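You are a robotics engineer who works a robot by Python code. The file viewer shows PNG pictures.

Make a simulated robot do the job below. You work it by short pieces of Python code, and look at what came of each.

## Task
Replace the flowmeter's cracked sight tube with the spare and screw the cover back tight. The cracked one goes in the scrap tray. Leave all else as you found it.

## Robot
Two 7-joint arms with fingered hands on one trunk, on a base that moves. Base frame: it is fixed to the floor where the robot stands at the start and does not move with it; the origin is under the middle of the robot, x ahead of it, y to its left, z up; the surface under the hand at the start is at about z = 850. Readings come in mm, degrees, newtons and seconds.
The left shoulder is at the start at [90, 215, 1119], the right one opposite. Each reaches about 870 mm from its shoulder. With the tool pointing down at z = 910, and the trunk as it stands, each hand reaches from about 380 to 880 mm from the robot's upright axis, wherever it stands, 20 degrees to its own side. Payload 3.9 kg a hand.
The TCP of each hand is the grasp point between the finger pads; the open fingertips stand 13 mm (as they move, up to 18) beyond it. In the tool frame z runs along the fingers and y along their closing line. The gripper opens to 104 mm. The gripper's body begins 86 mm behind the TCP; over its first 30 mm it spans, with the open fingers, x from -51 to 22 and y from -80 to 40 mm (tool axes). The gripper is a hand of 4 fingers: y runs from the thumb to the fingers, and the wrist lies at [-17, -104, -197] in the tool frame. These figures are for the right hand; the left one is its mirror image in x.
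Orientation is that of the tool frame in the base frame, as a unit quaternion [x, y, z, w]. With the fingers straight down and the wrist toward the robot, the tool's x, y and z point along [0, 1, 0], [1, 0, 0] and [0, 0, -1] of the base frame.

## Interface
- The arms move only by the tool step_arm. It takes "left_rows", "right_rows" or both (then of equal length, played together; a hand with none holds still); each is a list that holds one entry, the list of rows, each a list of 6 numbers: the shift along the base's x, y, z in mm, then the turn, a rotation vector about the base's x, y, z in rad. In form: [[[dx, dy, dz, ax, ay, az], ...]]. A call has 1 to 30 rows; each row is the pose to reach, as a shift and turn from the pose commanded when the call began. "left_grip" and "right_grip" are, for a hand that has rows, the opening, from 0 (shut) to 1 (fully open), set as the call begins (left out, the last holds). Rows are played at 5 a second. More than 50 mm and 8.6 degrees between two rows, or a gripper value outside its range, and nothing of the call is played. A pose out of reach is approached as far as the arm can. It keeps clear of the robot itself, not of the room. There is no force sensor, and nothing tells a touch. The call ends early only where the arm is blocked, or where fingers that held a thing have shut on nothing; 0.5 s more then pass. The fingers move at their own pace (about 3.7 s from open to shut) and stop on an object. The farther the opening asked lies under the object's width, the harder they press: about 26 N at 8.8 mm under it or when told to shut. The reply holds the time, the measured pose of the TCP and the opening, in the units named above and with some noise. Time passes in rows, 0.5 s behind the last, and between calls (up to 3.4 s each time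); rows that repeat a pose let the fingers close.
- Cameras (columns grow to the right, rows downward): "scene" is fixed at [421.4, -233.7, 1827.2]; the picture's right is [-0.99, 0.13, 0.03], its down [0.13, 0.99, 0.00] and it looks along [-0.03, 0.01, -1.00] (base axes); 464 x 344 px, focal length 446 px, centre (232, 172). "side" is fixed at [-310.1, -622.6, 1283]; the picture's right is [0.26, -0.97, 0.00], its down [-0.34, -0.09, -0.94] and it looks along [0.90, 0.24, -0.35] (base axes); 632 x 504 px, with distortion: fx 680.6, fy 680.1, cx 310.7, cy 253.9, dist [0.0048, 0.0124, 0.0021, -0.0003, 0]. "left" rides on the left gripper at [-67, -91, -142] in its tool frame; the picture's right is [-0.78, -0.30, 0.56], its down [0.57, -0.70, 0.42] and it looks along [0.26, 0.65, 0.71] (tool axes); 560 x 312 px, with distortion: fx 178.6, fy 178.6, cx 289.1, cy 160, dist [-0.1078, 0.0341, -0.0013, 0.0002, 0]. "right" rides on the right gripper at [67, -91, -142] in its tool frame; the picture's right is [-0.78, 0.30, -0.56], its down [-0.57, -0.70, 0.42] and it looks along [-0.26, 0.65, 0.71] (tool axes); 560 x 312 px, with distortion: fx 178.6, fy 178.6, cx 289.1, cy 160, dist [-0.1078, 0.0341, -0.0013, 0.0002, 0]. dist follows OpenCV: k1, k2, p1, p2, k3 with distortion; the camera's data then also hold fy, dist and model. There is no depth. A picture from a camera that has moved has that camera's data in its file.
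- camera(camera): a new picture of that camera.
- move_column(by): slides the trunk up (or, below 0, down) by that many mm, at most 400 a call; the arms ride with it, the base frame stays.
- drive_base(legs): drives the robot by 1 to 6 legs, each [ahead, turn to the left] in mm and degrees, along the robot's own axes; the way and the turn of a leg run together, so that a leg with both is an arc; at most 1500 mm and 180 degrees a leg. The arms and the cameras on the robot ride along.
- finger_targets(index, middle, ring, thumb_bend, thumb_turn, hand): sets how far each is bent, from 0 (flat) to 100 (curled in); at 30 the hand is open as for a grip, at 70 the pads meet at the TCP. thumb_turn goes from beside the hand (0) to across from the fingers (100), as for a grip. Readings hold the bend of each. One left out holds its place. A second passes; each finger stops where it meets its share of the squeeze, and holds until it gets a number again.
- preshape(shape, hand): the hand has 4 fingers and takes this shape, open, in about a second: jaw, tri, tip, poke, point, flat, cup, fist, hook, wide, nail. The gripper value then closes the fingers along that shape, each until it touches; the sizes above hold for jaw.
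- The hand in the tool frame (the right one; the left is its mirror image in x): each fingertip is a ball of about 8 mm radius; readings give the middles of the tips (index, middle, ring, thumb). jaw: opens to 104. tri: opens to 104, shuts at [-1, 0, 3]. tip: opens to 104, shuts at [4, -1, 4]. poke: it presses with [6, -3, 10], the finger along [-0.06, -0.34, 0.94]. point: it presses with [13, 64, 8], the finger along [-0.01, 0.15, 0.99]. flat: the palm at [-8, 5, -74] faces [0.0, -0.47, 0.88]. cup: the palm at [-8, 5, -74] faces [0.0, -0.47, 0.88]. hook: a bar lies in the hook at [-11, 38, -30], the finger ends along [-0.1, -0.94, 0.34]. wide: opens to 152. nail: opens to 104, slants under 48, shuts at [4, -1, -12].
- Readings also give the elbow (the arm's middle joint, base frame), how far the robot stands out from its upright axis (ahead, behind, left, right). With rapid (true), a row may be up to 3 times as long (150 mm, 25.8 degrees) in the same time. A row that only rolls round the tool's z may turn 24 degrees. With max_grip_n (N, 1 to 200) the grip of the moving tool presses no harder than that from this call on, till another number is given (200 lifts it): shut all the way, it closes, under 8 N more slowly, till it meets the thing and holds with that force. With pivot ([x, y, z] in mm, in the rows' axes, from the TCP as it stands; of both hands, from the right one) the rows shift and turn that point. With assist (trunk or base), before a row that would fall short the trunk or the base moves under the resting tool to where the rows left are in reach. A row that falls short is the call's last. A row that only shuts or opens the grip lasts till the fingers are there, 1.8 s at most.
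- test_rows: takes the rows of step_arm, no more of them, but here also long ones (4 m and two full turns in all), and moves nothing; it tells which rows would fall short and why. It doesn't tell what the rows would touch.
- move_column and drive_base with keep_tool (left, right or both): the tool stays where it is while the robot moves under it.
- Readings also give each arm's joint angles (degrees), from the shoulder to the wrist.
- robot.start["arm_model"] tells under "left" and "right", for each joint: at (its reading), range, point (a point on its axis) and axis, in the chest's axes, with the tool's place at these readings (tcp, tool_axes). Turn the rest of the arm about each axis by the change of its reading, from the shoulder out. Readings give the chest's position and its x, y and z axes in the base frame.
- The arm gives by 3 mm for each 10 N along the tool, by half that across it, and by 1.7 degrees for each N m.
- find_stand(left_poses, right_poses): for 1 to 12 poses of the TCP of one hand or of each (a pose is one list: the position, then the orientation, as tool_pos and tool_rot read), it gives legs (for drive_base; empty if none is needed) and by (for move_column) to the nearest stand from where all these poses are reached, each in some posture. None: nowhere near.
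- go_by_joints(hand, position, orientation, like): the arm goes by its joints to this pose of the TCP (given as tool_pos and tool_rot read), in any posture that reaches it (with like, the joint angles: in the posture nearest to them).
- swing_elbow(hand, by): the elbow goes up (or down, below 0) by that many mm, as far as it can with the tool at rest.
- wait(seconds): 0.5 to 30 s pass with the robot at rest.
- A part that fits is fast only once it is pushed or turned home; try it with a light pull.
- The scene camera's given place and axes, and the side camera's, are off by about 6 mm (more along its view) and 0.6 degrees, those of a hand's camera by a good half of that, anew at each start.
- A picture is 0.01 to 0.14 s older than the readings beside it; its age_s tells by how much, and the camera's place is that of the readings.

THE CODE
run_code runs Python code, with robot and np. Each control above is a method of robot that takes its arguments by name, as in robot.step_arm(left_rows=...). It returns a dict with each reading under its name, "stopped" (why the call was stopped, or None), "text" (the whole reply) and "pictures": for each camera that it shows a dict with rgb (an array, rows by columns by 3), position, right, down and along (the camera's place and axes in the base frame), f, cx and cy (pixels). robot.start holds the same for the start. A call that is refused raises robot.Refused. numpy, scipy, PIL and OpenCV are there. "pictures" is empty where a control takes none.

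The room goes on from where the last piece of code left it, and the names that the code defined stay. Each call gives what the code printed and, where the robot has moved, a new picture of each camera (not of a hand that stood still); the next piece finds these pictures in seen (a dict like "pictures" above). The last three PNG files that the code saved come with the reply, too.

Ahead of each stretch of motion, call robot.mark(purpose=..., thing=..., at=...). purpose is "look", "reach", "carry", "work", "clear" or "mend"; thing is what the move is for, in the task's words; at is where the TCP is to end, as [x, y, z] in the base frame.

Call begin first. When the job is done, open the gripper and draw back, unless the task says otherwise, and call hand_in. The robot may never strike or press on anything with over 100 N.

Request:
begin()

```text
The code runs in /workdir/runs/start0.
time: 0.0
left_tool_pos: [505.6, -29.6, 1133.8]
left_tool_rot: [0.707, 0.707, 0.0, 0.0]
left_opening: 103.7
left_shape: jaw
left_bend: [30.0, 30.0, 30.0, 30.0, 98.0]
left_fingertips: [[-11.6, 58.5, 2.4], [11.2, 59.8, 3.9], [35.0, 59.3, -0.2], [0.0, -60.5, 0.8]]
left_joint angles: [105.8, 48.1, -59.9, 93.3, -101.1, 97.0, -113.5]
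left_elbow: [336.1, 312.0, 1239.7]
right_tool_pos: [442.1, -432.0, 1084.4]
right_tool_rot: [0.707, 0.707, 0.001, 0.0]
right_opening: 103.8
right_shape: jaw
right_bend: [30.0, 30.0, 30.0, 30.0, 98.0]
right_fingertips: [[11.9, 58.9, 2.5], [-11.3, 60.4, 3.7], [-34.4, 59.0, -0.1], [-0.9, -60.5, 0.7]]
right_joint angles: [37.4, 146.7, -48.4, 110.8, -33.5, 44.5, 160.8]
right_elbow: [-2.1, -405.8, 1305.5]
trunk travel left (down, up): [-547.0, 393.0]
robot x, y, heading: [-1.6, -0.1, 0.0]
stands out: [582.0, 235.0, 380.0, 554.0]
chest position: [1.2, -0.1, 1094.8]
chest axes: [[1.0, 0.0, -0.0001], [0.0, 1.0, 0.0001], [0.0001, -0.0001, 1.0]]
at 0 s; pictures: scene, right, left, side
```

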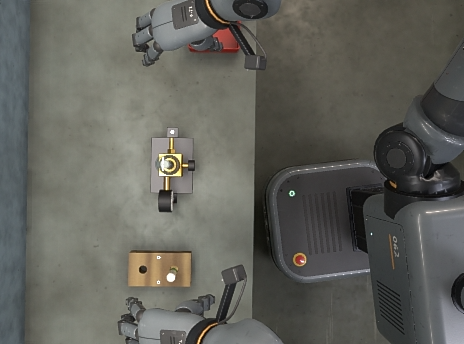

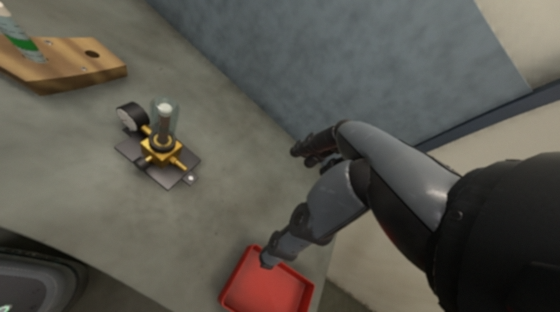

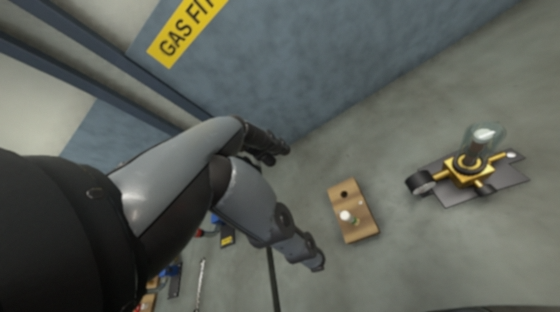

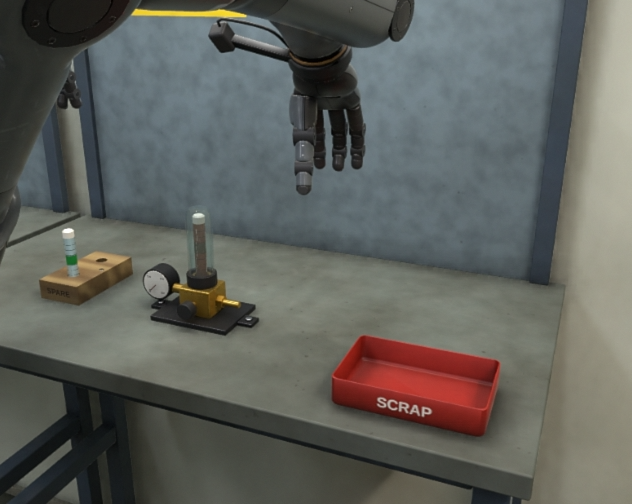

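```python
from PIL import Image
import cv2
print(robot.start.keys())
P=robot.start['pictures']
for k,v in P.items():
    print(k,{a:(b if a!='rgb' else b.shape) for a,b in v.items()})
def crop(p,box,s,name):
    im=Image.fromarray(p['rgb']).crop(box)
    im=im.resize((im.width*s,im.height*s),Image.BICUBIC); im.save(name)
crop(P['side'],(130,190,280,350),6,'a.png')
crop(P['scene'],(115,115,215,295),6,'b.png')
crop(P['side'],(30,215,150,315),8,'c.png')
print(robot.start['arm_model'])
```

```text
dict_keys(['stopped', 'text', 'time', 'left_tool_pos', 'left_tool_rot', 'left_opening', 'left_shape', 'left_bend', 'left_fingertips', 'left_joint angles', 'left_elbow', 'right_tool_pos', 'right_tool_rot', 'right_opening', 'right_shape', 'right_bend', 'right_fingertips', 'right_joint angles', 'right_elbow', 'trunk travel left (down, up)', 'robot x, y, heading', 'stands out', 'chest position', 'chest axes', 'pictures', 'arm_model'])
scene {'position': array([ 421.4, -233.7, 1827.2]), 'right': array([-0.9904,  0.1339,  0.0338]), 'down': array([0.1341, 0.991 , 0.0047]), 'along': array([-0.0329,  0.0092, -0.9994]), 'f': 445.5, 'cx': 232.0, 'cy': 172.0, 'age_s': 0.023, 'rgb': (344, 464, 3)}
right {'position': array([ 351.7, -363.5, 1227.7]), 'right': array([ 0.2973, -0.7761,  0.5561]), 'down': array([-0.7022, -0.5724, -0.4234]), 'along': array([ 0.647 , -0.2646, -0.7152]), 'f': 178.6, 'cx': 289.1, 'cy': 160.0, 'fy': 178.6, 'dist': array([-0.1078,  0.0341, -0.0013,  0.0002,  0.    ]), 'model': 'radial', 'age_s': 0.046, 'rgb': (312, 560, 3)}
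left {'position': array([ 414.1,  -97.5, 1275.9]), 'right': array([-0.2968, -0.7755, -0.5572]), 'down': array([-0.7009,  0.5732, -0.4244]), 'along': array([ 0.6485,  0.2647, -0.7137]), 'f': 178.6, 'cx': 289.1, 'cy': 160.0, 'fy': 178.6, 'dist': array([-0.1078,  0.0341, -0.0013,  0.0002,  0.    ]), 'model': 'radial', 'age_s': 0.036, 'rgb': (312, 560, 3)}
side {'position': array([-310.1, -622.6, 1283. ]), 'right': array([ 0.2565, -0.9665,  0.    ]), 'down': array([-0.3423, -0.0908, -0.9352]), 'along': array([ 0.9039,  0.2399, -0.3541]), 'f': 680.6, 'cx': 310.7, 'cy': 253.9, 'fy': 680.1, 'dist': array([ 0.0048,  0.0124,  0.0021, -0.0003,  0.    ]), 'model': 'radial', 'age_s': 0.021, 'rgb': (504, 632, 3)}
{'left': {'at': [105.77, 48.11, -59.86, 93.35, -101.09, 96.99, -113.49], 'range': [[-66.0, 170.0], [-23.0, 147.0], [-147.0, 147.0], [2.0, 144.0], [-164.0, 164.0], [-115.0, 115.0], [-172.0, 172.0]], 'point': [[69.8, 153.7, 0.1], [89.6, 215.5, 25.0], [161.2, 252.1, 57.5], [337.0, 311.1, 144.0], [388.5, 222.8, 192.4], [399.6, -12.7, 236.1], [432.7, -12.7, 192.2]], 'axis': [[0.0, -0.9554, -0.2954], [-0.2719, -0.2843, 0.9194], [-0.8255, -0.4221, -0.3747], [0.4835, -0.1864, -0.8553], [-0.2425, 0.9103, -0.3355], [0.7324, 0.3986, 0.5521], [-0.602, 0.0002, 0.7985]], 'slides': [False, False, False, False, False, False, False], 'tcp': [504.1, -29.5, 39.6], 'tool_axes': [[0.0001, 1.0, -0.0002], [1.0, -0.0001, 0.0003], [0.0003, -0.0002, -1.0]]}, 'right': {'at': [37.41, 146.68, -48.44, 110.85, -33.5, 44.53, 160.76], 'range': [[-66.0, 170.0], [-23.0, 147.0], [-147.0, 147.0], [2.0, 144.0], [-164.0, 164.0], [-115.0, 115.0], [-172.0, 172.0]], 'point': [[69.8, -153.4, 0.1], [82.3, -221.7, 4.1], [48.8, -272.7, 65.8], [-3.3, -405.7, 212.2], [99.7, -452.3, 214.3], [337.9, -447.7, 186.9], [371.0,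 -447.6, 143.0]], 'axis': [[0.0, -0.9553, 0.2956], [-0.7942, -0.1796, -0.5805], [-0.3864, -0.588, 0.7106], [0.2832, 0.6576, 0.6981], [0.9578, -0.2309, -0.171], [0.263, 0.9442, 0.1984], [0.6017, 0.0002, -0.7987]], 'slides': [False, False, False, False, False, False, False], 'tcp': [442.3, -430.8, -9.7], 'tool_axes': [[-0.0001, 1.0, 0.0001], [1.0, 0.0001, -0.0001], [-0.0001, 0.0001, -1.0]]}}
at 0 s; pictures: a.png, b.png, c.png
```

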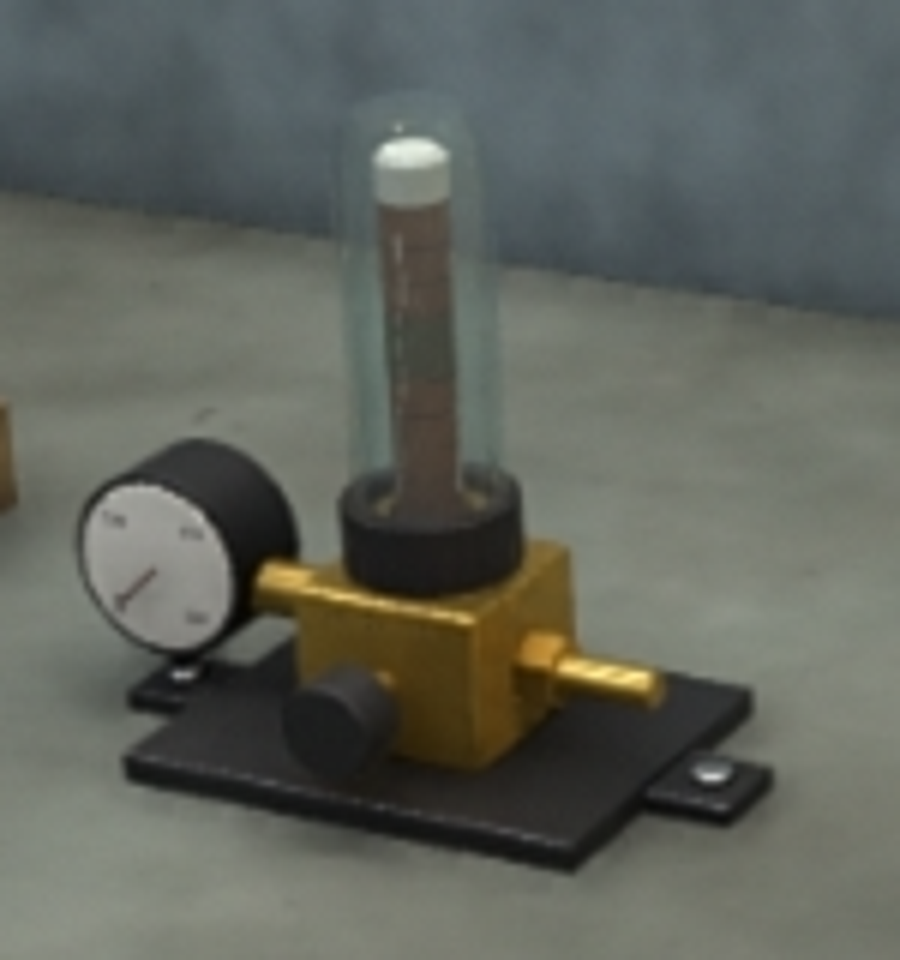

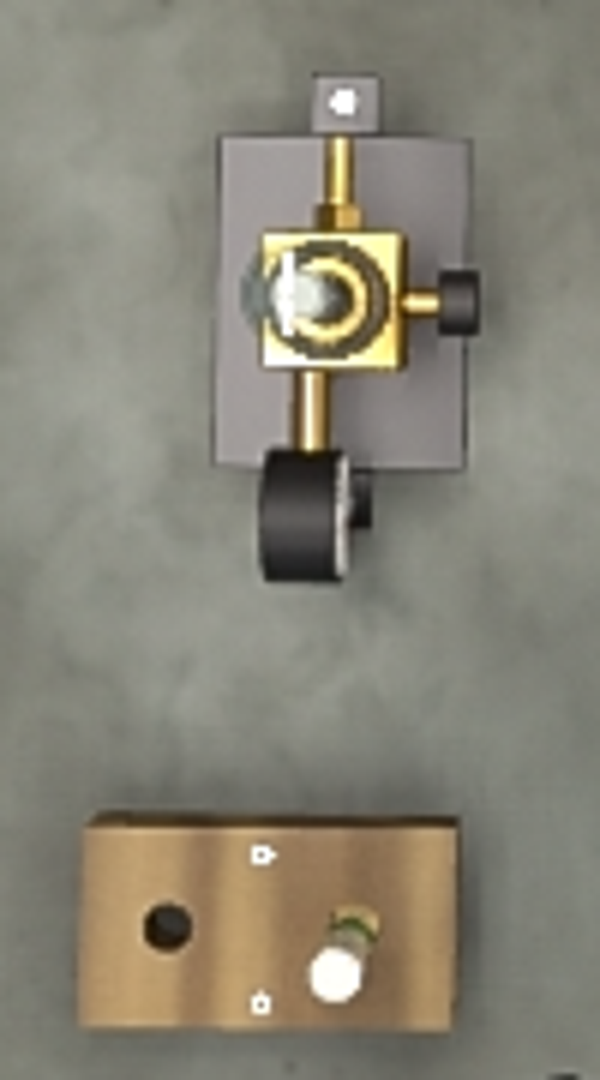

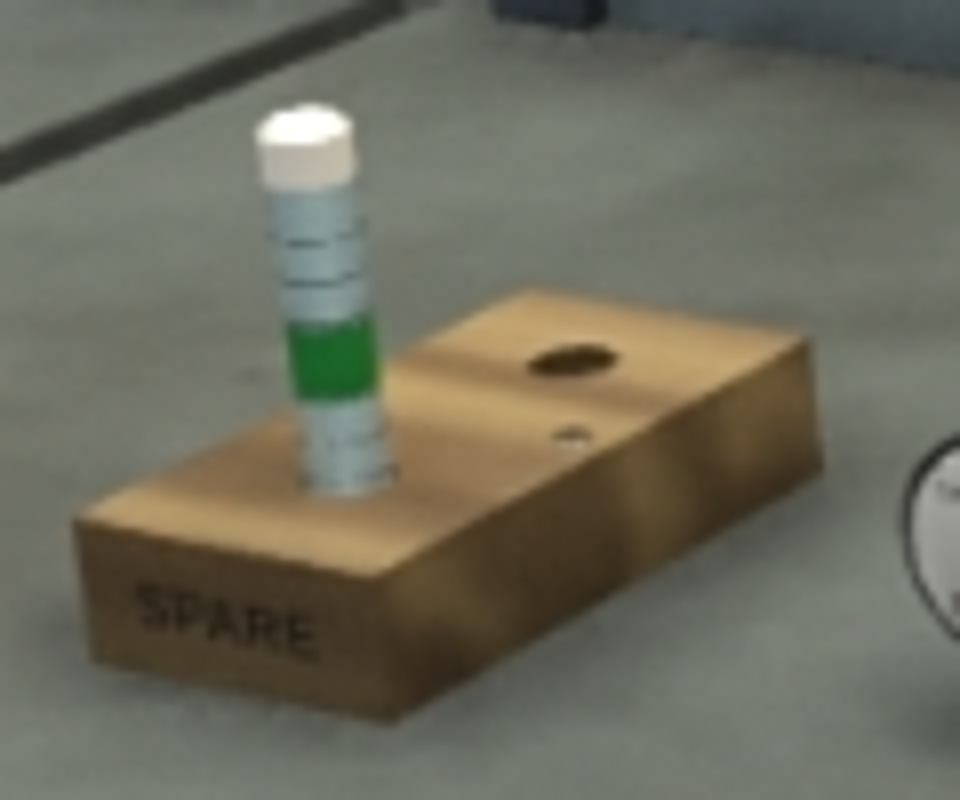

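```python
from scipy.spatial.transform import Rotation as Rot
from scipy.optimize import least_squares
def K(p):
    return np.array([[p['f'],0,p['cx']],[0,p.get('fy',p['f']),p['cy']],[0,0,1.]]), np.array(p.get('dist',np.zeros(5)),float)
def Rm(p):
    R=np.array([p['right'],p['down'],p['along']],float); u,s,v=np.linalg.svd(R); return u@v
def ray(p,uv):
    k,d=K(p)
    x=cv2.undistortPointsIter(np.array([[uv]],float),k,d,None,None,(3,100,1e-9))[0,0]
    v=Rm(p).T@np.array([x[0],x[1],1]); return np.array(p['position'],float),v/np.linalg.norm(v)
def proj(p,X):
    k,d=K(p); X=np.atleast_2d(np.array(X,float))
    c=(X-np.array(p['position']))@Rm(p).T
    return cv2.projectPoints(c,np.zeros(3),np.zeros(3),k,d)[0][:,0]
def onz(p,uv,z):
    o,v=ray(p,uv); return o+v*(z-o[2])/v[2]
def tri(obs):
    A=np.zeros((3,3));b=np.zeros(3)
    for p,uv in obs:
        o,v=ray(p,uv);M=np.eye(3)-np.outer(v,v);A+=M;b+=M@o
    X=np.linalg.solve(A,b)
    return X,[np.round(proj(p,X)[0]-uv,1) for p,uv in obs]
def avg(cam,n=6):
    ps=[robot.camera(camera=cam)['pictures'][cam] for i in range(n)]
    p=dict(ps[-1]); p['rgb']=np.mean([q['rgb'].astype(float) for q in ps],0).round().astype(np.uint8)
    for k in ['position','right','down','along']: p[k]=np.mean([q[k] for q in ps],0)
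    return p
np.set_printoptions(precision=2,suppress=True)
A0={c:avg(c,5) for c in ['scene','side','left','right']}
crop(A0['right'],(105,85,215,200),8,'a.png')
crop(A0['left'],(395,110,540,220),7,'b.png')
crop(A0['left'],(315,170,395,250),10,'c.png')
```

```text
at 0 s; pictures: a.png, b.png, c.png
```

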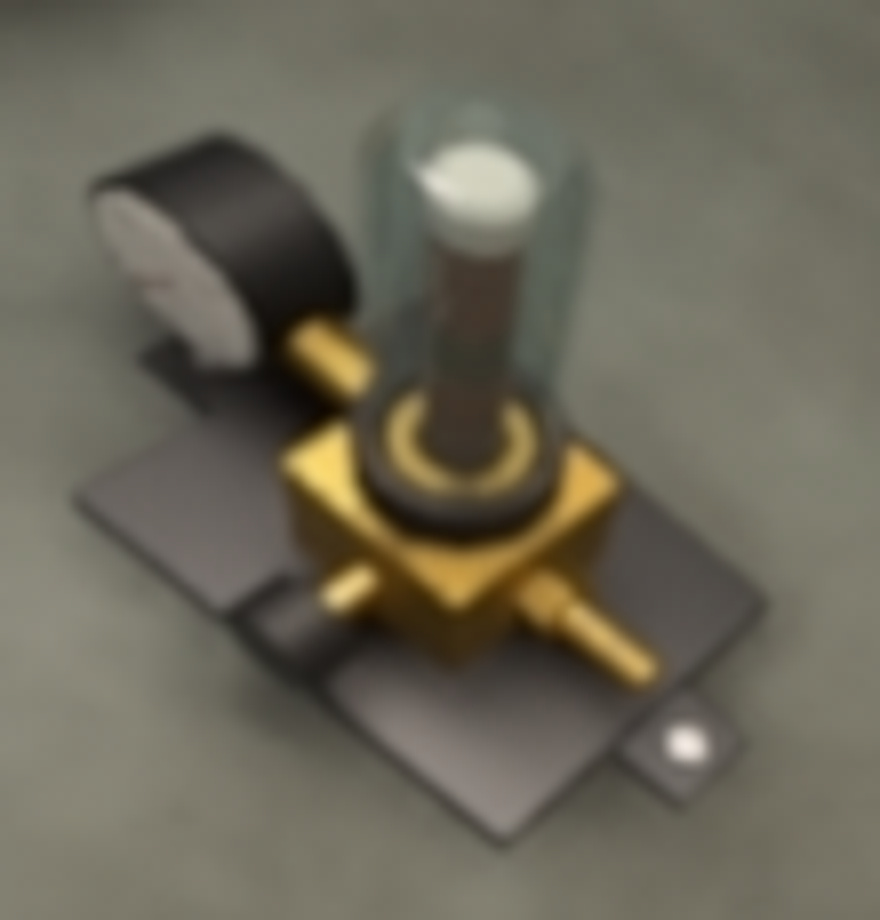

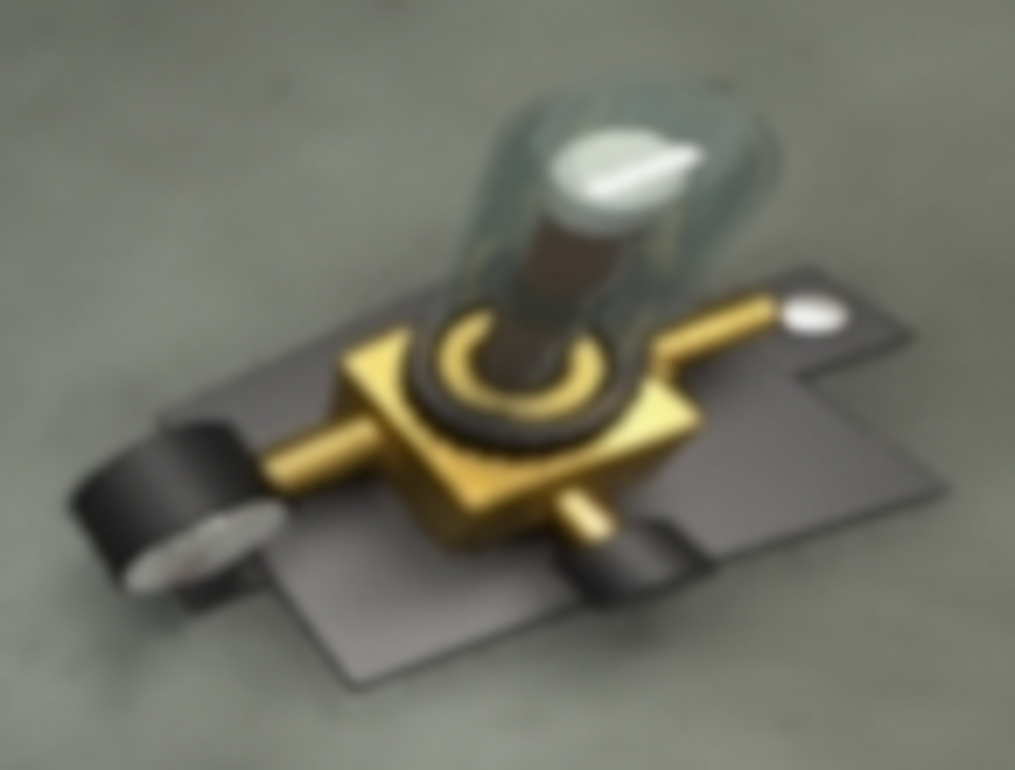

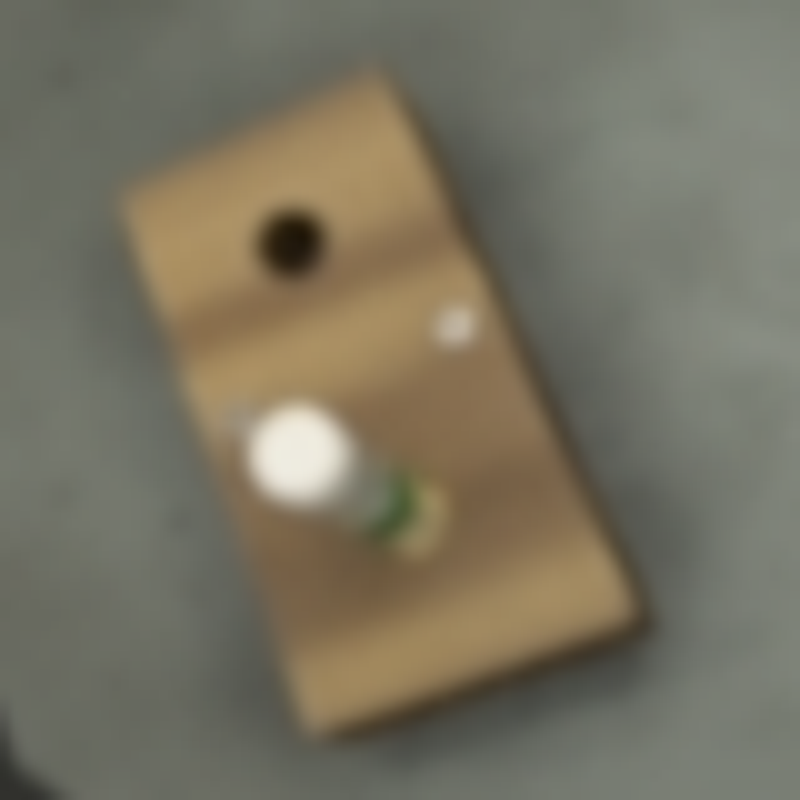

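```python
def U(o,s): return lambda x,y:(o[0]+x/s,o[1]+y/s)
sa=U((130,190),6);sc=U((115,115),6);sb=U((30,215),8);ra=U((105,85),8);la=U((395,110),7);lb=U((315,170),10)
obs={
'tubetop':{'side':sa(411,153),'right':ra(484,182),'left':la(622,168)},
'brFR':{'side':sa(474,617),'scene':sc(405,233),'right':ra(457,603),'left':la(704,418)},
'brBR':{'side':sa(568,545),'scene':sc(263,232),'right':ra(622,485)},
'brFL':{'scene':sc(403,370),'right':ra(282,463),'left':la(474,510)},
'brBL':{'scene':sc(262,368),'left':la(341,357)},
'plFL':{'side':sa(125,760),'scene':sc(466,468),'right':ra(74,497),'left':la(355,688)},
'plFR':{'side':sa(577,850),'scene':sc(472,138),'right':ra(505,845),'left':la(948,487)},
'plBR':{'side':sa(753,690),'scene':sc(219,135),'right':ra(768,603)},
'plBL':{'scene':sc(213,464),'left':la(157,415)},
'bolt':{'side':sa(712,770),'scene':sc(343,101),'right':ra(686,744),'left':la(814,314)},
'sparetop':{'side':sb(304,124),'scene':sc(335,973),'left':lb(297,453)},
'hole':{'side':sb(573,360),'scene':sc(167,928),'left':lb(291,243),'right':(92.5,54.5)},
'screwR':{'side':sb(572,435),'scene':sc(261,854),'left':lb(455,326)},
'blFL':{'side':sb(75,520),'scene':sc(453,1032),'left':lb(310,740)},
'blFR':{'side':sb(378,577),'scene':sc(458,829),'left':lb(645,615)},
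'blBR':{'side':sb(813,335),'scene':sc(83,826),'left':lb(378,62)},
'blBL':{'side':sb(530,288),'scene':sc(78,1027),'left':lb(118,195)},
}
cams=['scene','side','left','right']
def adj(p,d):
    q=dict(p);R=Rot.from_rotvec(d[3:]).as_matrix()
    q['position']=np.array(p['position'])+d[:3]
    for k in ['right','down','along']: q[k]=R@np.array(p[k])
    return q
names=list(obs)
X0=np.array([tri([(A0[c],uv) for c,uv in obs[n].items()])[0] for n in names])
def res(x):
    d=x[:24].reshape(4,6);X=x[24:].reshape(-1,3);r=[]
    C={c:adj(A0[c],d[i]) for i,c in enumerate(cams)}
    for j,n in enumerate(names):
        for c,uv in obs[n].items(): r+=list((proj(C[c],X[j])[0]-uv)/0.5)
    for i,c in enumerate(cams):
        s=1 if i<2 else .55
        r+=list(d[i,:3]/(4.5*s))+list(d[i,3:]/(np.radians(.4)*s))
    return np.array(r)
S=least_squares(res,np.r_[np.zeros(24),X0.ravel()],x_scale='jac')
D=S.x[:24].reshape(4,6);XX=dict(zip(names,S.x[24:].reshape(-1,3)))
print(S.cost,len(S.fun));print(D[:,:3],np.degrees(D[:,3:]))
for j,n in enumerate(names):print(n,X0[j],XX[n])
C0={c:adj(A0[c],D[i]) for i,c in enumerate(cams)}
cov=np.linalg.inv(S.jac.T@S.jac);print(np.sqrt(np.diag(cov))[24:30])
crop(A0['side'],(170,195,235,325),8,'a.png')
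crop(A0['side'],(320,320,520,450),4,'b.png')
```

```text
16.71224859015507 132
[[-4.76  1.82 -2.82]
 [-0.95 -1.88 -0.53]
 [ 1.87  0.33 -0.21]
 [-0.14 -0.31  1.22]] [[ 0.    0.6   0.93]
 [-0.08  0.23 -0.11]
 [ 0.14  0.03 -0.12]
 [-0.06 -0.17 -0.13]]
tubetop [ 497.7  -253.12 1005.18] [ 500.87 -253.69 1000.75]
brFR [ 477.97 -273.05  902.51] [ 475.24 -273.3   899.51]
brBR [ 527.87 -278.1   899.15] [ 521.49 -279.03  898.66]
brFL [ 485.53 -228.12  894.94] [ 480.86 -227.    898.77]
brBL [ 538.91 -239.65  879.63] [ 527.3  -233.09  901.21]
plFL [ 468.43 -188.24  860.37] [ 465.04 -188.3   857.65]
plFR [ 452.16 -306.32  861.07] [ 449.38 -306.8   857.52]
plBR [ 543.9  -316.87  858.57] [ 537.76 -317.77  857.82]
plBL [ 569.82 -207.35  824.48] [ 554.17 -200.87  858.22]
bolt [ 494.61 -324.15  862.83] [ 491.21 -324.61  860.  ]
sparetop [527.26 -33.67 955.02] [520.61 -34.25 953.62]
hole [590.45 -41.46 882.76] [585.27 -42.17 882.69]
screwR [556.68 -63.26 884.46] [549.83 -63.56 882.81]
blFL [498.02   7.13 883.36] [491.27   6.24 881.7 ]
blFR [487.64 -64.03 884.66] [481.36 -64.49 882.22]
blBR [618.53 -81.17 883.74] [611.09 -81.38 882.45]
blBL [628.58 -10.83 882.75] [620.38 -11.62 882.39]
[2.08 1.84 2.49 2.11 1.91 2.93]
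at 0 s; pictures: a.png, b.png
```

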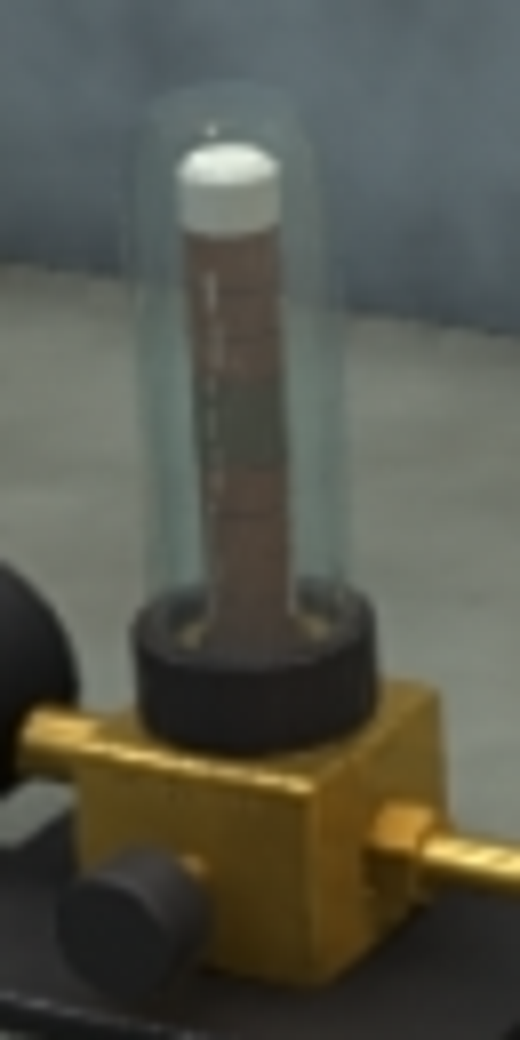

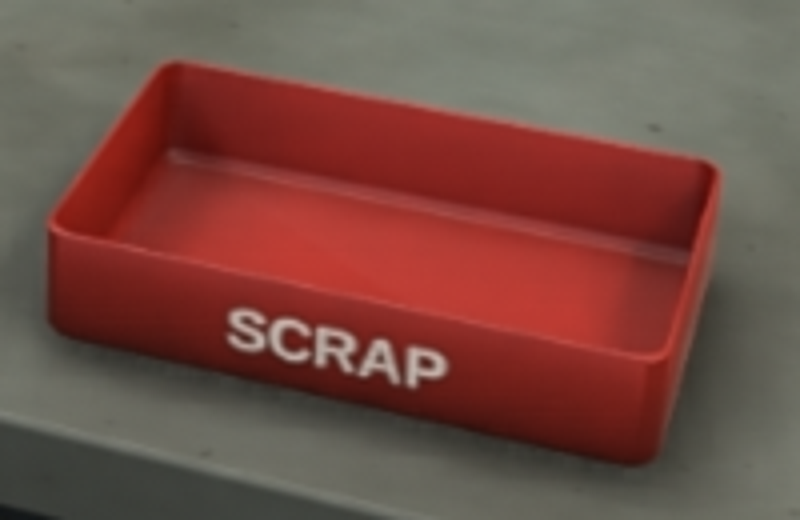

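```python
AM=robot.start['arm_model']
R0=np.array([[0,1,0],[1,0,0],[0,0,-1.]]).T
def Rz(a): return Rot.from_euler('z',a,degrees=True).as_matrix()
def fk(h,q,chest):
    m=AM[h];T=np.eye(3);t=np.zeros(3);pts=[]
    for i in range(7):
        p=np.array(m['point'][i]);a=np.array(m['axis'][i]);a=a/np.linalg.norm(a)
        pts.append(T@p+t+chest)
        R=Rot.from_rotvec(a*np.radians(q[i]-m['at'][i])).as_matrix()
        t=T@(p-R@p)+t;T=T@R
    return T@np.array(m['tcp'])+t+chest,T@np.array(m['tool_axes']).T,np.array(pts)
def ik(h,pos,R,q0,chest,wc=0.02):
    rg=np.array(AM[h]['range']);mid=rg.mean(1);hw=(rg[:,1]-rg[:,0])/2
    def r(q):
        p,T,_=fk(h,q,chest)
        return np.r_[p-pos,200*Rot.from_matrix(T@R.T).as_rotvec(),0.02*(q-q0),wc*30*((q-mid)/hw)**3]
    s=least_squares(r,np.clip(q0,rg[:,0]+1.1,rg[:,1]-1.1),bounds=(rg[:,0]+1,rg[:,1]-1))
    return s.x,np.linalg.norm(s.fun[:6])
chest=np.array(robot.start['chest position'])
F=np.array([501.2,-253.2])
for h in ['left','right']:
    q0=np.array(robot.start[h+'_joint angles'])
    qq,e=ik(h,np.r_[F,985],R0,q0,chest)
    for sg in (1,-1):
        q=qq.copy()
        for a in range(0,271,15):
            q,e=ik(h,np.r_[F,985],Rz(sg*a)@R0,q,chest)
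            print(h,sg*a,q.round(0),round(e,1),fk(h,q,chest)[2][3].round(0))
            if e>5:break
crop(A0['side'],(138,258,185,305),16,'a.png')
```

```text
left 0 [ 110.    6.  -74.   61. -110.   85. -101.] 0.0 [ 348.  102. 1195.]
left 15 [ 114.   -0.  -77.   52. -107.   92.  -91.] 0.0 [ 331.   72. 1199.]
left 30 [ 117.   -7.  -79.   40. -104.   98.  -83.] 0.0 [ 310.   39. 1195.]
left 45 [ 120.  -18.  -79.   20. -102.  104.  -79.] 0.0 [ 275.   -3. 1177.]
left 60 [ 124.  -22. -100.   12.  -77.  106.  -70.] 14.5 [ 262.  -15. 1169.]
left 0 [ 110.    6.  -74.   61. -110.   85. -101.] 0.0 [ 348.  102. 1195.]
left -15 [ 108.   11.  -74.   67. -108.   76. -113.] 0.0 [ 358.  129. 1194.]
left -30 [ 105.   15.  -73.   70. -105.   68. -128.] 0.0 [ 367.  152. 1185.]
left -45 [ 101.   17.  -71.   70. -100.   62. -147.] 0.0 [ 373.  168. 1170.]
left -60 [  96.   17.  -68.   67.  -93.   60. -168.] 0.0 [ 377.  175. 1149.]
left -75 [  99.   21.  -73.   74.  -90.   53. -171.] 38.1 [ 377.  191. 1165.]
right 0 [ -0. 146. -15. 121. -26.  18. 171.] 33.1 [ 100. -391. 1330.]
right 0 [ -0. 146. -15. 121. -26.  18. 171.] 33.1 [ 100. -391. 1330.]
at 0 s; pictures: a.png
```

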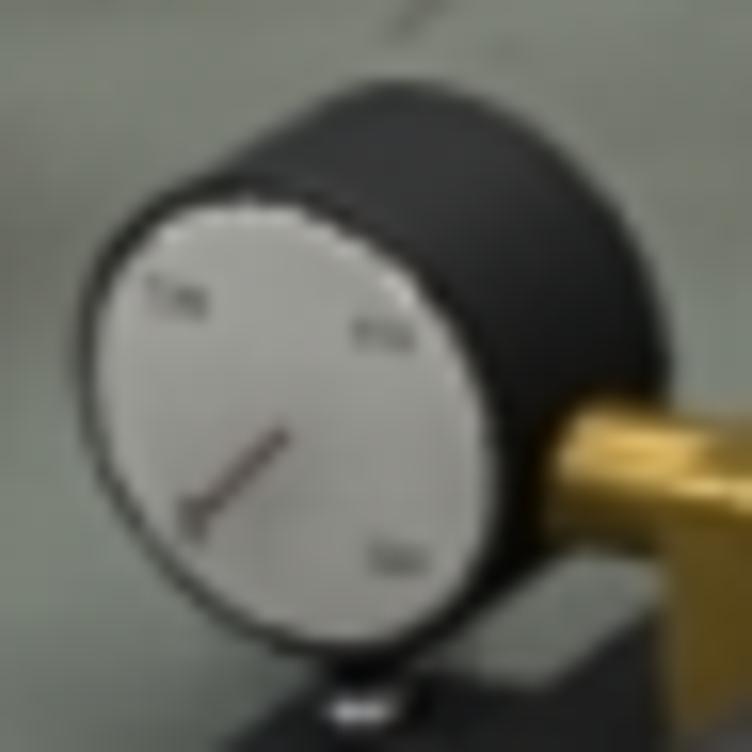

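```python
st=robot.start
for h in ['right','left']:
    p0=np.array(st[h+'_tool_pos'])
    d=np.r_[F,985]-p0
    for sg in (1,-1):
        rows=[list(d)+[0,0,float(np.radians(sg*a))] for a in range(0,271,15)]
        r=robot.test_rows(**{h+'_rows':[rows]})
        print(h,sg,r['text'])
rng=np.random.default_rng(0)
h='right'
rg=np.array(AM[h]['range'])
for seed in ([70,50,-50,90,-70,70,140],[70,50,-50,90,90,-70,-40],[70,50,50,90,70,70,100],[70,50,50,90,-90,-70,-40]):
    qq,e=ik(h,np.r_[F,985],R0,np.array(seed,float),chest)
    print('seed',seed,qq.round(0),e)
    for sg in (1,-1):
        q=qq.copy()
        for a in range(0,271,15):
            q,e=ik(h,np.r_[F,985],Rz(sg*a)@R0,q,chest)
            print(h,sg*a,q.round(0),round(e,1),fk(h,q,chest)[2][3].round(0))
            if e>5:break
```

```text
right 1 right hand would fall short: row 1, 2, 10, 11, 12, 13, 14, 15, 16, 17, 18, 19 (row 1: joint 2, 7 at its end (1 is at the shoulder); short by 128.0 mm and 1.0 degrees; another posture of the arm reaches the last pose; with assist the robot looks for a place from which the rows are in reach)
right fingertips at the last pose, as now bent (base frame): [[514.0, -311.0, 982.0], [491.0, -312.0, 981.0], [467.0, -311.0, 985.0], [502.0, -192.0, 984.0]]
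right -1 right hand would fall short: row 1, 2, 3, 4, 5, 6, 7, 8, 9, 10, 11, 12, 13 (row 1: joint 2, 7 at its end (1 is at the shoulder); short by 128.0 mm and 1.0 degrees; another posture of the arm reaches the last pose; with assist the robot looks for a place from which the rows are in reach)
right fingertips at the last pose, as now bent (base frame): [[490.0, -193.0, 982.0], [513.0, -192.0, 981.0], [537.0, -193.0, 985.0], [502.0, -312.0, 984.0]]
left 1 left hand would fall short: row 3, 4, 5, 6, 7, 8, 9, 10, 11, 12, 13, 14, 15, 16, 17, 18, 19 (row 3: the arm would meet the robot's body; short by 0.0 mm and 12.0 degrees; another posture of the arm reaches the last pose; with assist the robot looks for a place from which the rows are in reach)
left fingertips at the last pose, as now bent (base frame): [[488.0, -312.0, 982.0], [511.0, -313.0, 981.0], [535.0, -313.0, 985.0], [500.0, -193.0, 984.0]]
left -1 left hand would fall short: row 6, 7, 8, 9, 10, 11, 12, 13, 14, 15, 16, 17, 18, 19 (row 6: joint 7 at its end (1 is at the shoulder); short by 0.0 mm and 13.0 degrees; no clear posture reaches the last pose from here; with assist the robot looks for a place from which the rows are in reach)
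left fingertips at the last pose, as now bent (base frame): [[512.0, -194.0, 982.0], [489.0, -193.0, 981.0], [465.0, -193.0, 985.0], [500.0, -313.0, 984.0]]
seed [70, 50, -50, 90, -70, 70, 140] [ -0. 146. -15. 121. -26.  18. 171.] 33.08327837680511
right 0 [ -0. 146. -15. 121. -26.  18. 171.] 33.1 [ 100. -391. 1330.]
right 0 [ -0. 146. -15. 121. -26.  18. 171.] 33.1 [ 100. -391. 1330.]
seed [70, 50, -50, 90, 90, -70, -40] [ 22.  60.  -5. 138.  53. -99.  48.] 0.021918792591946883
right 0 [ 22.  63.  -5. 138.  54. -97.  49.] 0.0 [ 183. -471.  988.]
right 15 [ 19.  64.   0. 136.  64. -91.  33.] 0.0 [ 171. -476.  988.]
right 30 [ 19.  64.   4. 132.  74. -87.  17.] 0.0 [ 169. -477.  989.]
right 45 [ 20.  64.   5. 127.  85. -87.   0.] 0.0 [ 175. -476.  992.]
right 60 [ 24.  64.   3. 121.  94. -90. -15.] 0.0 [ 188. -474.  999.]
right 75 [ 29.  64.   0. 115. 102. -94. -30.] 0.0 [ 205. -469. 1007.]
right 90 [  35.   63.   -5.  109.  109. -100.  -43.] 0.0 [ 224. -463. 1018.]
right 105 [  42.   63.  -10.  103.  115. -106.  -56.] 0.0 [ 244. -455. 1031.]
right 120 [  48.   62.  -17.   98.  119. -112.  -68.] 0.0 [ 262. -446. 1047.]
right 135 [  59.   66.  -32.   93.  126. -114.  -83.] 0.0 [ 273. -444. 1087.]
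right 150 [  74.   70.  -54.   91.  132. -114. -100.] 0.0 [ 282. -435. 1138.]
right 165 [  90.   70.  -75.   90.  136. -114. -118.] 0.0 [ 290. -417. 1184.]
right 180 [ 101.   67.  -91.   90.  136. -114. -134.] 0.0 [ 295. -397. 1217.]
right 195 [ 108.   65.  -99.   93.  133. -114. -148.] 0.0 [ 297. -383. 1237.]
right 210 [ 111.   65. -102.   98.  128. -114. -160.] 0.0 [ 295. -378. 1247.]
right 225 [ 111.   66. -101.  104.  120. -114. -171.] 1.1 [ 291. -382. 1249.]
right 240 [ 107.   69.  -95.  115.  111. -114. -171.] 29.4 [ 285. -397. 1237.]
right 0 [ 22.  63.  -5. 138.  54. -97.  49.] 0.0 [ 183. -471.  988.]
right -15 [  27.   66.  -13.  138.   50. -103.   66.] 0.0 [ 196. -473. 1007.]
right -30 [  35.   67.  -21.  138.   49. -111.   83.] 0.0 [ 216. -469. 1025.]
right -45 [  48.   74.  -35.  136.   57. -114.  104.] 0.0 [ 231. -472. 1078.]
right -60 [  69.   79.  -56.  134.   69. -114.  124.] 0.0 [ 243. -464. 1139.]
right -75 [  87.   78.  -75.  130.   81. -114.  140.] 0.0 [ 256. -446. 1185.]
right -90 [ 100.   75.  -88.  124.   92. -114.  154.] 0.0 [ 268. -425. 1215.]
right -105 [ 107.   71.  -95.  117.  102. -114.  167.] 0.0 [ 278. -406. 1235.]
right -120 [ 131.   60. -125.  109.  122. -100.  171.] 0.0 [ 271. -343. 1311.]
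right -135 [ 140.   46. -142.  100.  141.  -93.  171.] 0.0 [ 271. -273. 1344.]
right -150 [ 137.   41. -146.   89.  152.  -97.  171.] 20.0 [ 287. -257. 1333.]
seed [70, 50, 50, 90, 70, 70, 100] [148. -22. 146. 137. 110.  67.  94.] 16.700996477526548
right 0 [148. -22. 146. 137. 110.  67.  94.] 16.7 [ 229.    5. 1258.]
right 0 [148. -22. 146. 137. 110.  67.  94.] 16.7 [ 229.    5. 1258.]
seed [70, 50, 50, 90, -90, -70, -40] [  41.  -22.   18.  127.  -29. -114.  -23.] 15.022669367910376
right 0 [  41.  -22.   18.  127.  -29. -114.  -23.] 15.0 [ 256. -100.  899.]
right 0 [  41.  -22.   18.  127.  -29. -114.  -23.] 15.0 [ 256. -100.  899.]
at 0 s; pictures: scene, side
```

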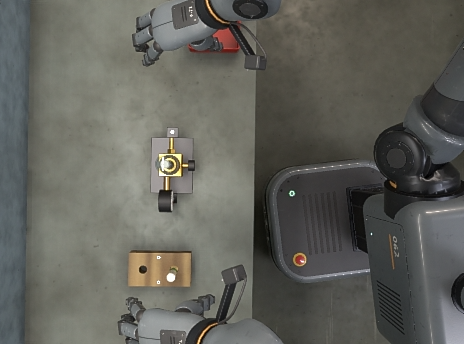

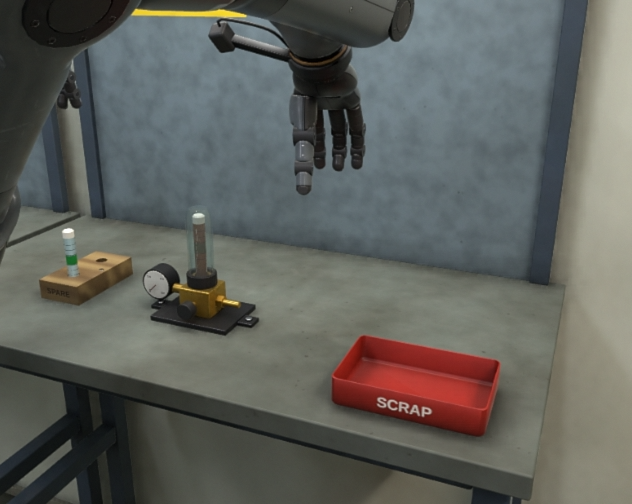

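```python
h='right'
p0=np.array(st[h+'_tool_pos'])
for dz in (0,100,150,200,250,300,380):
    d=np.r_[F,985-dz]-p0
    angs=list(range(60,421,15))
    rows=[list(d)+[0,0,float(np.radians(a))] for a in angs]
    r=robot.test_rows(**{h+'_rows':[rows]})
    print(h,dz,r['text'].split('\n')[0])
print(r.keys())
```

```text
Traceback (most recent call last):
  File "code6", line 8, in <module>
    r=robot.test_rows(**{h+'_rows':[rows]})
Refused: 7.0685834705770345 is not a number from -6.98132 to 6.98132
at 0 s; pictures: none, as the robot has not moved
```

```python
for dz in (0,100,150,200,250,300,380):
    d=np.r_[F,985-dz]-p0
    angs=list(range(60,391,15))
    rows=[list(d)+[0,0,float(np.radians(a))] for a in angs]
    r=robot.test_rows(**{h+'_rows':[rows]})
    print(h,dz,r['text'].split('\n')[0])
print(r.keys())
for dz in (150,250):
    q=np.array([40,70,-10,110,-90,80,160.]);ch=chest+[0,0,dz]
    for a in range(60,391,30):
        q,e=ik(h,np.r_[F,985],Rz(a)@R0,q,ch)
        print(dz,a,q.round(0),round(e,1),fk(h,q,ch)[2][3].round(0))
```

```text
right 0 right hand would fall short: row 23 (row 23: joint 7 at its end (1 is at the shoulder); short by 1.0 mm and 8.0 degrees; another posture of the arm reaches the last pose; with assist the robot looks for a place from which the rows are in reach)
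right 100 right hand would fall short: row 23 (row 23: joint 7 at its end (1 is at the shoulder); short by 0.0 mm and 6.0 degrees; another posture of the arm reaches the last pose; with assist the robot looks for a place from which the rows are in reach)
right 150 right hand would fall short: row 23 (row 23: joint 7 at its end (1 is at the shoulder); short by 1.0 mm and 4.0 degrees; another posture of the arm reaches the last pose; with assist the robot looks for a place from which the rows are in reach)
right 200 every row is in reach
right 250 every row is in reach
right 300 every row is in reach
right 380 every row is in reach
dict_keys(['stopped', 'text', 'every row is in reach', 'right fingertips at the last pose, as now bent (base frame)', 'pictures'])
150 60 [ 13.  65. -11.  99. -87.  69. 134.] 0.0 [ 150. -479. 1130.]
150 90 [ 25.  61. -19.  87. -80.  86. 104.] 0.0 [ 196. -460. 1127.]
150 120 [ 37.  57. -30.  76. -78. 102.  79.] 0.0 [ 244. -438. 1140.]
150 150 [ 49.  55. -42.  70. -81. 114.  53.] 0.0 [ 282. -417. 1164.]
150 180 [ 66.  58. -69.  70. -77. 114.  27.] 0.0 [ 311. -405. 1223.]
150 210 [ 75.  58. -81.  77. -85. 114.   3.] 0.0 [ 322. -395. 1254.]
150 240 [ 82.  61. -88.  88. -94. 109. -18.] 0.0 [ 319. -397. 1283.]
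150 270 [  87.   66.  -93.  101. -105.  101.  -38.] 0.0 [ 304. -411. 1309.]
150 300 [  89.   75.  -96.  114. -116.   88.  -59.] 0.0 [ 272. -436. 1327.]
150 330 [  89.   86.  -97.  122. -124.   69.  -84.] 0.0 [ 224. -466. 1335.]
150 360 [  87.   95.  -99.  122. -118.   44. -119.] 0.0 [ 179. -485. 1337.]
150 390 [  97.   97. -117.  116.  -91.   25. -171.] 12.5 [ 170. -485. 1346.]
250 60 [ 10.  59. -18.  93. -91.  61. 125.] 0.0 [ 140. -464. 1197.]
250 90 [ 21.  55. -24.  80. -84.  79.  95.] 0.0 [ 187. -446. 1195.]
250 120 [ 33.  52. -34.  69. -84.  95.  70.] 0.0 [ 238. -423. 1208.]
250 150 [ 44.  49. -46.  62. -87. 106.  45.] 0.0 [ 279. -400. 1228.]
250 180 [ 53.  48. -58.  62. -93. 112.  22.] 0.0 [ 305. -385. 1252.]
250 210 [ 60.  50. -70.  69. -99. 111.   1.] 0.0 [ 318. -381. 1278.]
250 240 [  66.   53.  -80.   81. -107.  106.  -18.] 0.0 [ 322. -388. 1307.]
250 270 [  71.   59.  -88.   95. -117.   97.  -36.] 0.0 [ 314. -403. 1336.]
250 300 [  74.   67.  -93.  107. -128.   84.  -54.] 0.0 [ 294. -427. 1362.]
250 330 [  76.   76.  -97.  116. -137.   65.  -75.] 0.0 [ 259. -454. 1384.]
250 360 [  77.   84. -102.  116. -137.   39. -103.] 0.0 [ 226. -473. 1400.]
250 390 [ 111.   70. -146.  108. -140.    3. -106.] 0.1 [ 274. -412. 1480.]
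at 0 s; pictures: scene, side
```

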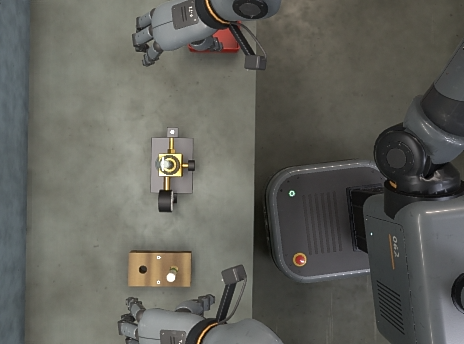

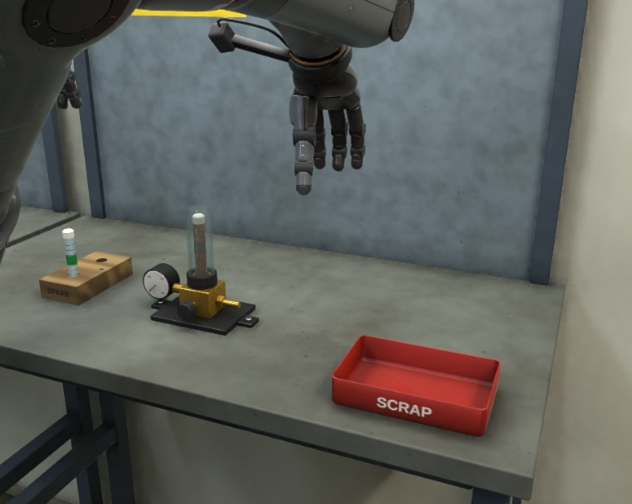

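```python
def onaxis(p,uv,xy):
    o,v=ray(p,uv); t=((np.array(xy)-o[:2])@v[:2])/(v[:2]@v[:2]); X=o+t*v
    n=np.array([-v[1],v[0]]);n/=np.linalg.norm(n)
    return round(X[2],1),round((X[:2]-xy)@n,1)
u=U((170,195),8)
for n,xy in dict(covtop=(222,100),covL=(134,400),covR=(342,400),colL=(132,630),colR=(376,618),colLb=(140,720),colRb=(382,705),capL=(178,170),capR=(279,165),capLb=(181,222),tubeL=(197,430),tubeR=(288,425)).items(): print(n,onaxis(C0['side'],u(*xy),F))
u=U((320,320),4)
print('tray bottom',onz(C0['side'],u(52,330),850),onz(C0['side'],u(655,466),850))
for xy in [(45,230),(668,362),(725,163),(168,58)]: print('rim',onz(C0['side'],u(*xy),888))
print(robot.camera(camera='right').keys())
for rows in ([[0,0,-200,0,0,0]],[[0,0,-200,0,0,0],[59,179,-240,0,0,np.radians(45)],[59,179,-316,0,0,np.radians(45)]]+[[59,179,-316,0,0,np.radians(a)] for a in range(60,391,15)]+[[59,179,-200,0,0,np.radians(390)]]):
    print(robot.test_rows(right_rows=[[[float(x) for x in r] for r in rows]])['text'])
```

```text
covtop (np.float64(1012.1), np.float64(0.1))
covL (np.float64(959.4), np.float64(18.1))
covR (np.float64(957.1), np.float64(-17.2))
colL (np.float64(916.9), np.float64(21.1))
colR (np.float64(916.2), np.float64(-21.0))
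colLb (np.float64(899.8), np.float64(20.8))
colRb (np.float64(899.5), np.float64(-21.3))
capL (np.float64(1000.2), np.float64(8.2))
capR (np.float64(1000.1), np.float64(-8.7))
capLb (np.float64(990.9), np.float64(8.2))
tubeL (np.float64(953.1), np.float64(7.8))
tubeR (np.float64(953.0), np.float64(-7.7))
tray bottom [ 332.35 -481.27  850.  ] [ 311.3  -647.47  850.  ]
rim [ 322.87 -481.02  888.  ]
rim [ 301.79 -647.57  888.  ]
rim [ 408.48 -661.37  888.  ]
rim [ 430.65 -494.89  888.  ]
dict_keys(['stopped', 'text', 'taken', 'pictures'])
every row is in reach
right fingertips at the last pose, as now bent (base frame): [[502.0, -419.0, 881.0], [503.0, -442.0, 880.0], [502.0, -466.0, 884.0], [383.0, -431.0, 883.0]]
right hand would fall short: row 27 (row 27: joint 7 at its end (1 is at the shoulder); short by 114.0 mm and 2.0 degrees; another posture of the arm reaches the last pose; with assist the robot looks for a place from which the rows are in reach)
right fingertips at the last pose, as now bent (base frame): [[547.0, -212.0, 881.0], [559.0, -232.0, 880.0], [570.0, -253.0, 884.0], [450.0, -282.0, 883.0]]
at 0 s; pictures: scene, side
```

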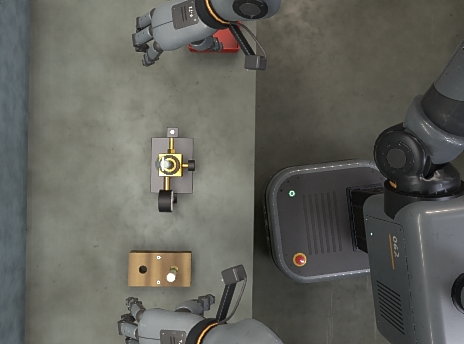

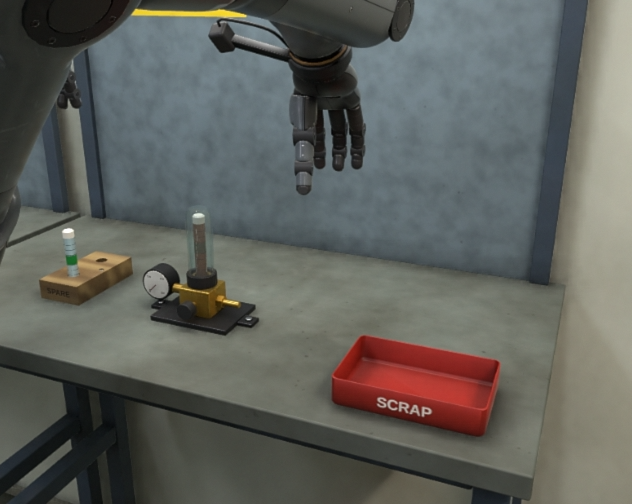

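```python
from scipy.spatial.transform import Slerp
cmd={'p':np.array(st['right_tool_pos'],float),'R':R0.copy(),'yaw':0.}
LOG=[]
def meas(r):
    p=np.array(r['right_tool_pos']);R=Rot.from_quat(r['right_tool_rot']).as_matrix();return p,R
def show(r):
    LOG.append((dict(cmd),r));p,R=meas(r)
    print('t',r['time'],'stopped',r['stopped'],'pos',p,'cmd',cmd['p'],'yaw',cmd['yaw'],'roterr',np.degrees(Rot.from_matrix(R@cmd['R'].T).as_rotvec()),'open',r['right_opening'])
    print('   tips',r['right_fingertips'],'bend',r['right_bend'],'q',r['right_joint angles'],'chest',r['chest position'])
def play(poses,test=False,**kw):
    # poses: (pos, yaw[, R]) absolute
    rows=[]
    for ps in poses:
        if len(ps)==2 and np.allclose(cmd['R'],Rz(cmd['yaw'])@R0,atol=1e-6): rv=[0,0,np.radians(ps[1]-cmd['yaw'])]
        else:
            R=ps[2] if len(ps)>2 else Rz(ps[1])@R0
            rv=Rot.from_matrix(R@cmd['R'].T).as_rotvec()
        rows.append([float(x) for x in list(np.array(ps[0])-cmd['p'])+list(rv)])
    if test:
        r=robot.test_rows(right_rows=[rows]);print(r['text'].split('\n')[0]);return r
    r=robot.step_arm(right_rows=[rows],**kw)
    ps=poses[-1];cmd.update(p=np.array(ps[0],float),yaw=float(ps[1]),R=ps[2] if len(ps)>2 else Rz(ps[1])@R0)
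    show(r)
    if r['stopped']: print(r['text'])
    return r
def path(wps,step=35,astep=8,ease=True):
    # smooth way through waypoints (x,y,z,yaw) from the commanded pose
    from scipy.interpolate import PchipInterpolator
    W=np.array([list(cmd['p'])+[cmd['yaw']]]+[list(w) for w in wps],float)
    L=lambda D:np.maximum(np.linalg.norm(D[:,:3],axis=1)/step,np.abs(D[:,3])/astep)
    s=np.r_[0,np.cumsum(L(np.diff(W,axis=0))+1e-6)]
    Q=PchipInterpolator(s,W)(np.linspace(0,s[-1],400))
    s=np.r_[0,np.cumsum(L(np.diff(Q,axis=0))+1e-9)]
    n=int(np.ceil(s[-1]))+(1 if ease else 0)
    w=np.ones(n)
    if ease and n>2: w[0]=w[-1]=.5
    t=np.cumsum(w)/w.sum()*s[-1]
    return [(np.array([np.interp(x,s,Q[:,i]) for i in range(3)]),float(np.interp(x,s,Q[:,3]))) for x in t]
robot.mark(purpose='reach',thing='cover',at=[501,-253,968])
r=robot.move_column(by=200,keep_tool='right');show(r);print(r['text'])
if not r['stopped'] and np.linalg.norm(meas(r)[0]-cmd['p'])<8:
    r=robot.preshape(shape='tri',hand='right');show(r)
    cmd['p']=meas(r)[0]
    ps=path([(470,-350,1065,25),(501.2,-253.2,1040,45)])
    t=play(ps,test=True)
    if 'every row' in t['text']: r=play(ps,right_grip=0.62)
```

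```text
t 3.4 stopped None pos [ 443.1 -430.9 1083.5] cmd [ 442.1 -432.  1084.4] yaw 0.0 roterr [ 0.08 -0.08  0.  ] open 103.8
   tips [[11.9, 58.9, 2.5], [-11.3, 60.4, 3.7], [-34.4, 60.1, 0.7], [-0.9, -60.5, 0.7]] bend [30.0, 30.0, 30.0, 30.0, 98.0] q [23.9, 132.6, -58.4, 118.5, -46.4, 15.0, 162.3] chest [0.4, -2.1, 1293.9]
time: 3.4
left_tool_pos: [504.1, -31.0, 1333.8]
left_tool_rot: [0.707, 0.707, 0.0, 0.0]
left_opening: 103.7
left_shape: jaw
left_bend: [30.0, 30.0, 30.0, 30.0, 98.0]
left_fingertips: [[-11.6, 58.5, 2.4], [11.2, 59.8, 3.9], [35.0, 59.3, -0.2], [0.0, -60.5, 0.8]]
left_joint angles: [106.0, 48.1, -60.0, 93.3, -100.9, 97.0, -113.5]
left_elbow: [336.5, 310.1, 1436.7]
right_tool_pos: [443.1, -430.9, 1083.5]
right_tool_rot: [0.707, 0.707, 0.001, 0.0]
right_opening: 103.8
right_shape: jaw
right_bend: [30.0, 30.0, 30.0, 30.0, 98.0]
right_fingertips: [[11.9, 58.9, 2.5], [-11.3, 60.4, 3.7], [-34.4, 60.1, 0.7], [-0.9, -60.5, 0.7]]
right_joint angles: [23.9, 132.6, -58.4, 118.5, -46.4, 15.0, 162.3]
right_elbow: [53.4, -451.1, 1469.9]
trunk travel left (down, up): [-747.0, 193.0]
robot x, y, heading: [-1.6, -0.1, 0.0]
stands out: [581.0, 235.0, 380.0, 553.0]
chest position: [0.4, -2.1, 1293.9]
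chest axes: [[1.0, 0.0, -0.0001], [0.0, 1.0, 0.0002], [0.0001, -0.0002, 1.0]]
t 4.3 stopped None pos [ 443.8 -431.1 1084. ] cmd [ 442.1 -432.  1084.4] yaw 0.0 roterr [ 0.08 -0.08  0.  ] open 103.6
   tips [[11.9, 58.9, 2.5], [-11.3, 60.4, 3.7], [-29.7, -7.9, -47.5], [-0.9, -60.5, 0.7]] bend [30.0, 30.0, 92.0, 30.0, 98.0] q [24.0, 132.7, -58.4, 118.5, -46.3, 15.1, 162.3] chest [0.5, -2.0, 1293.8]
every row is in reach
t 6.4 stopped None pos [ 499.8 -254.2 1040.2] cmd [ 501.2 -253.2 1040. ] yaw 45.0 roterr [-0.06  0.15  0.08] open 64.8
   tips [[9.6, 39.6, 4.8], [-11.0, 39.6, 3.5], [-30.5, -7.4, -54.3], [0.1, -41.6, 2.8]] bend [45.0, 45.0, 95.0, 45.0, 99.0] q [37.1, 94.2, -52.4, 108.3, -69.4, 38.4, 148.3] chest [0.4, -2.0, 1294.4]
at 6 s; pictures: scene, right, left, side
```

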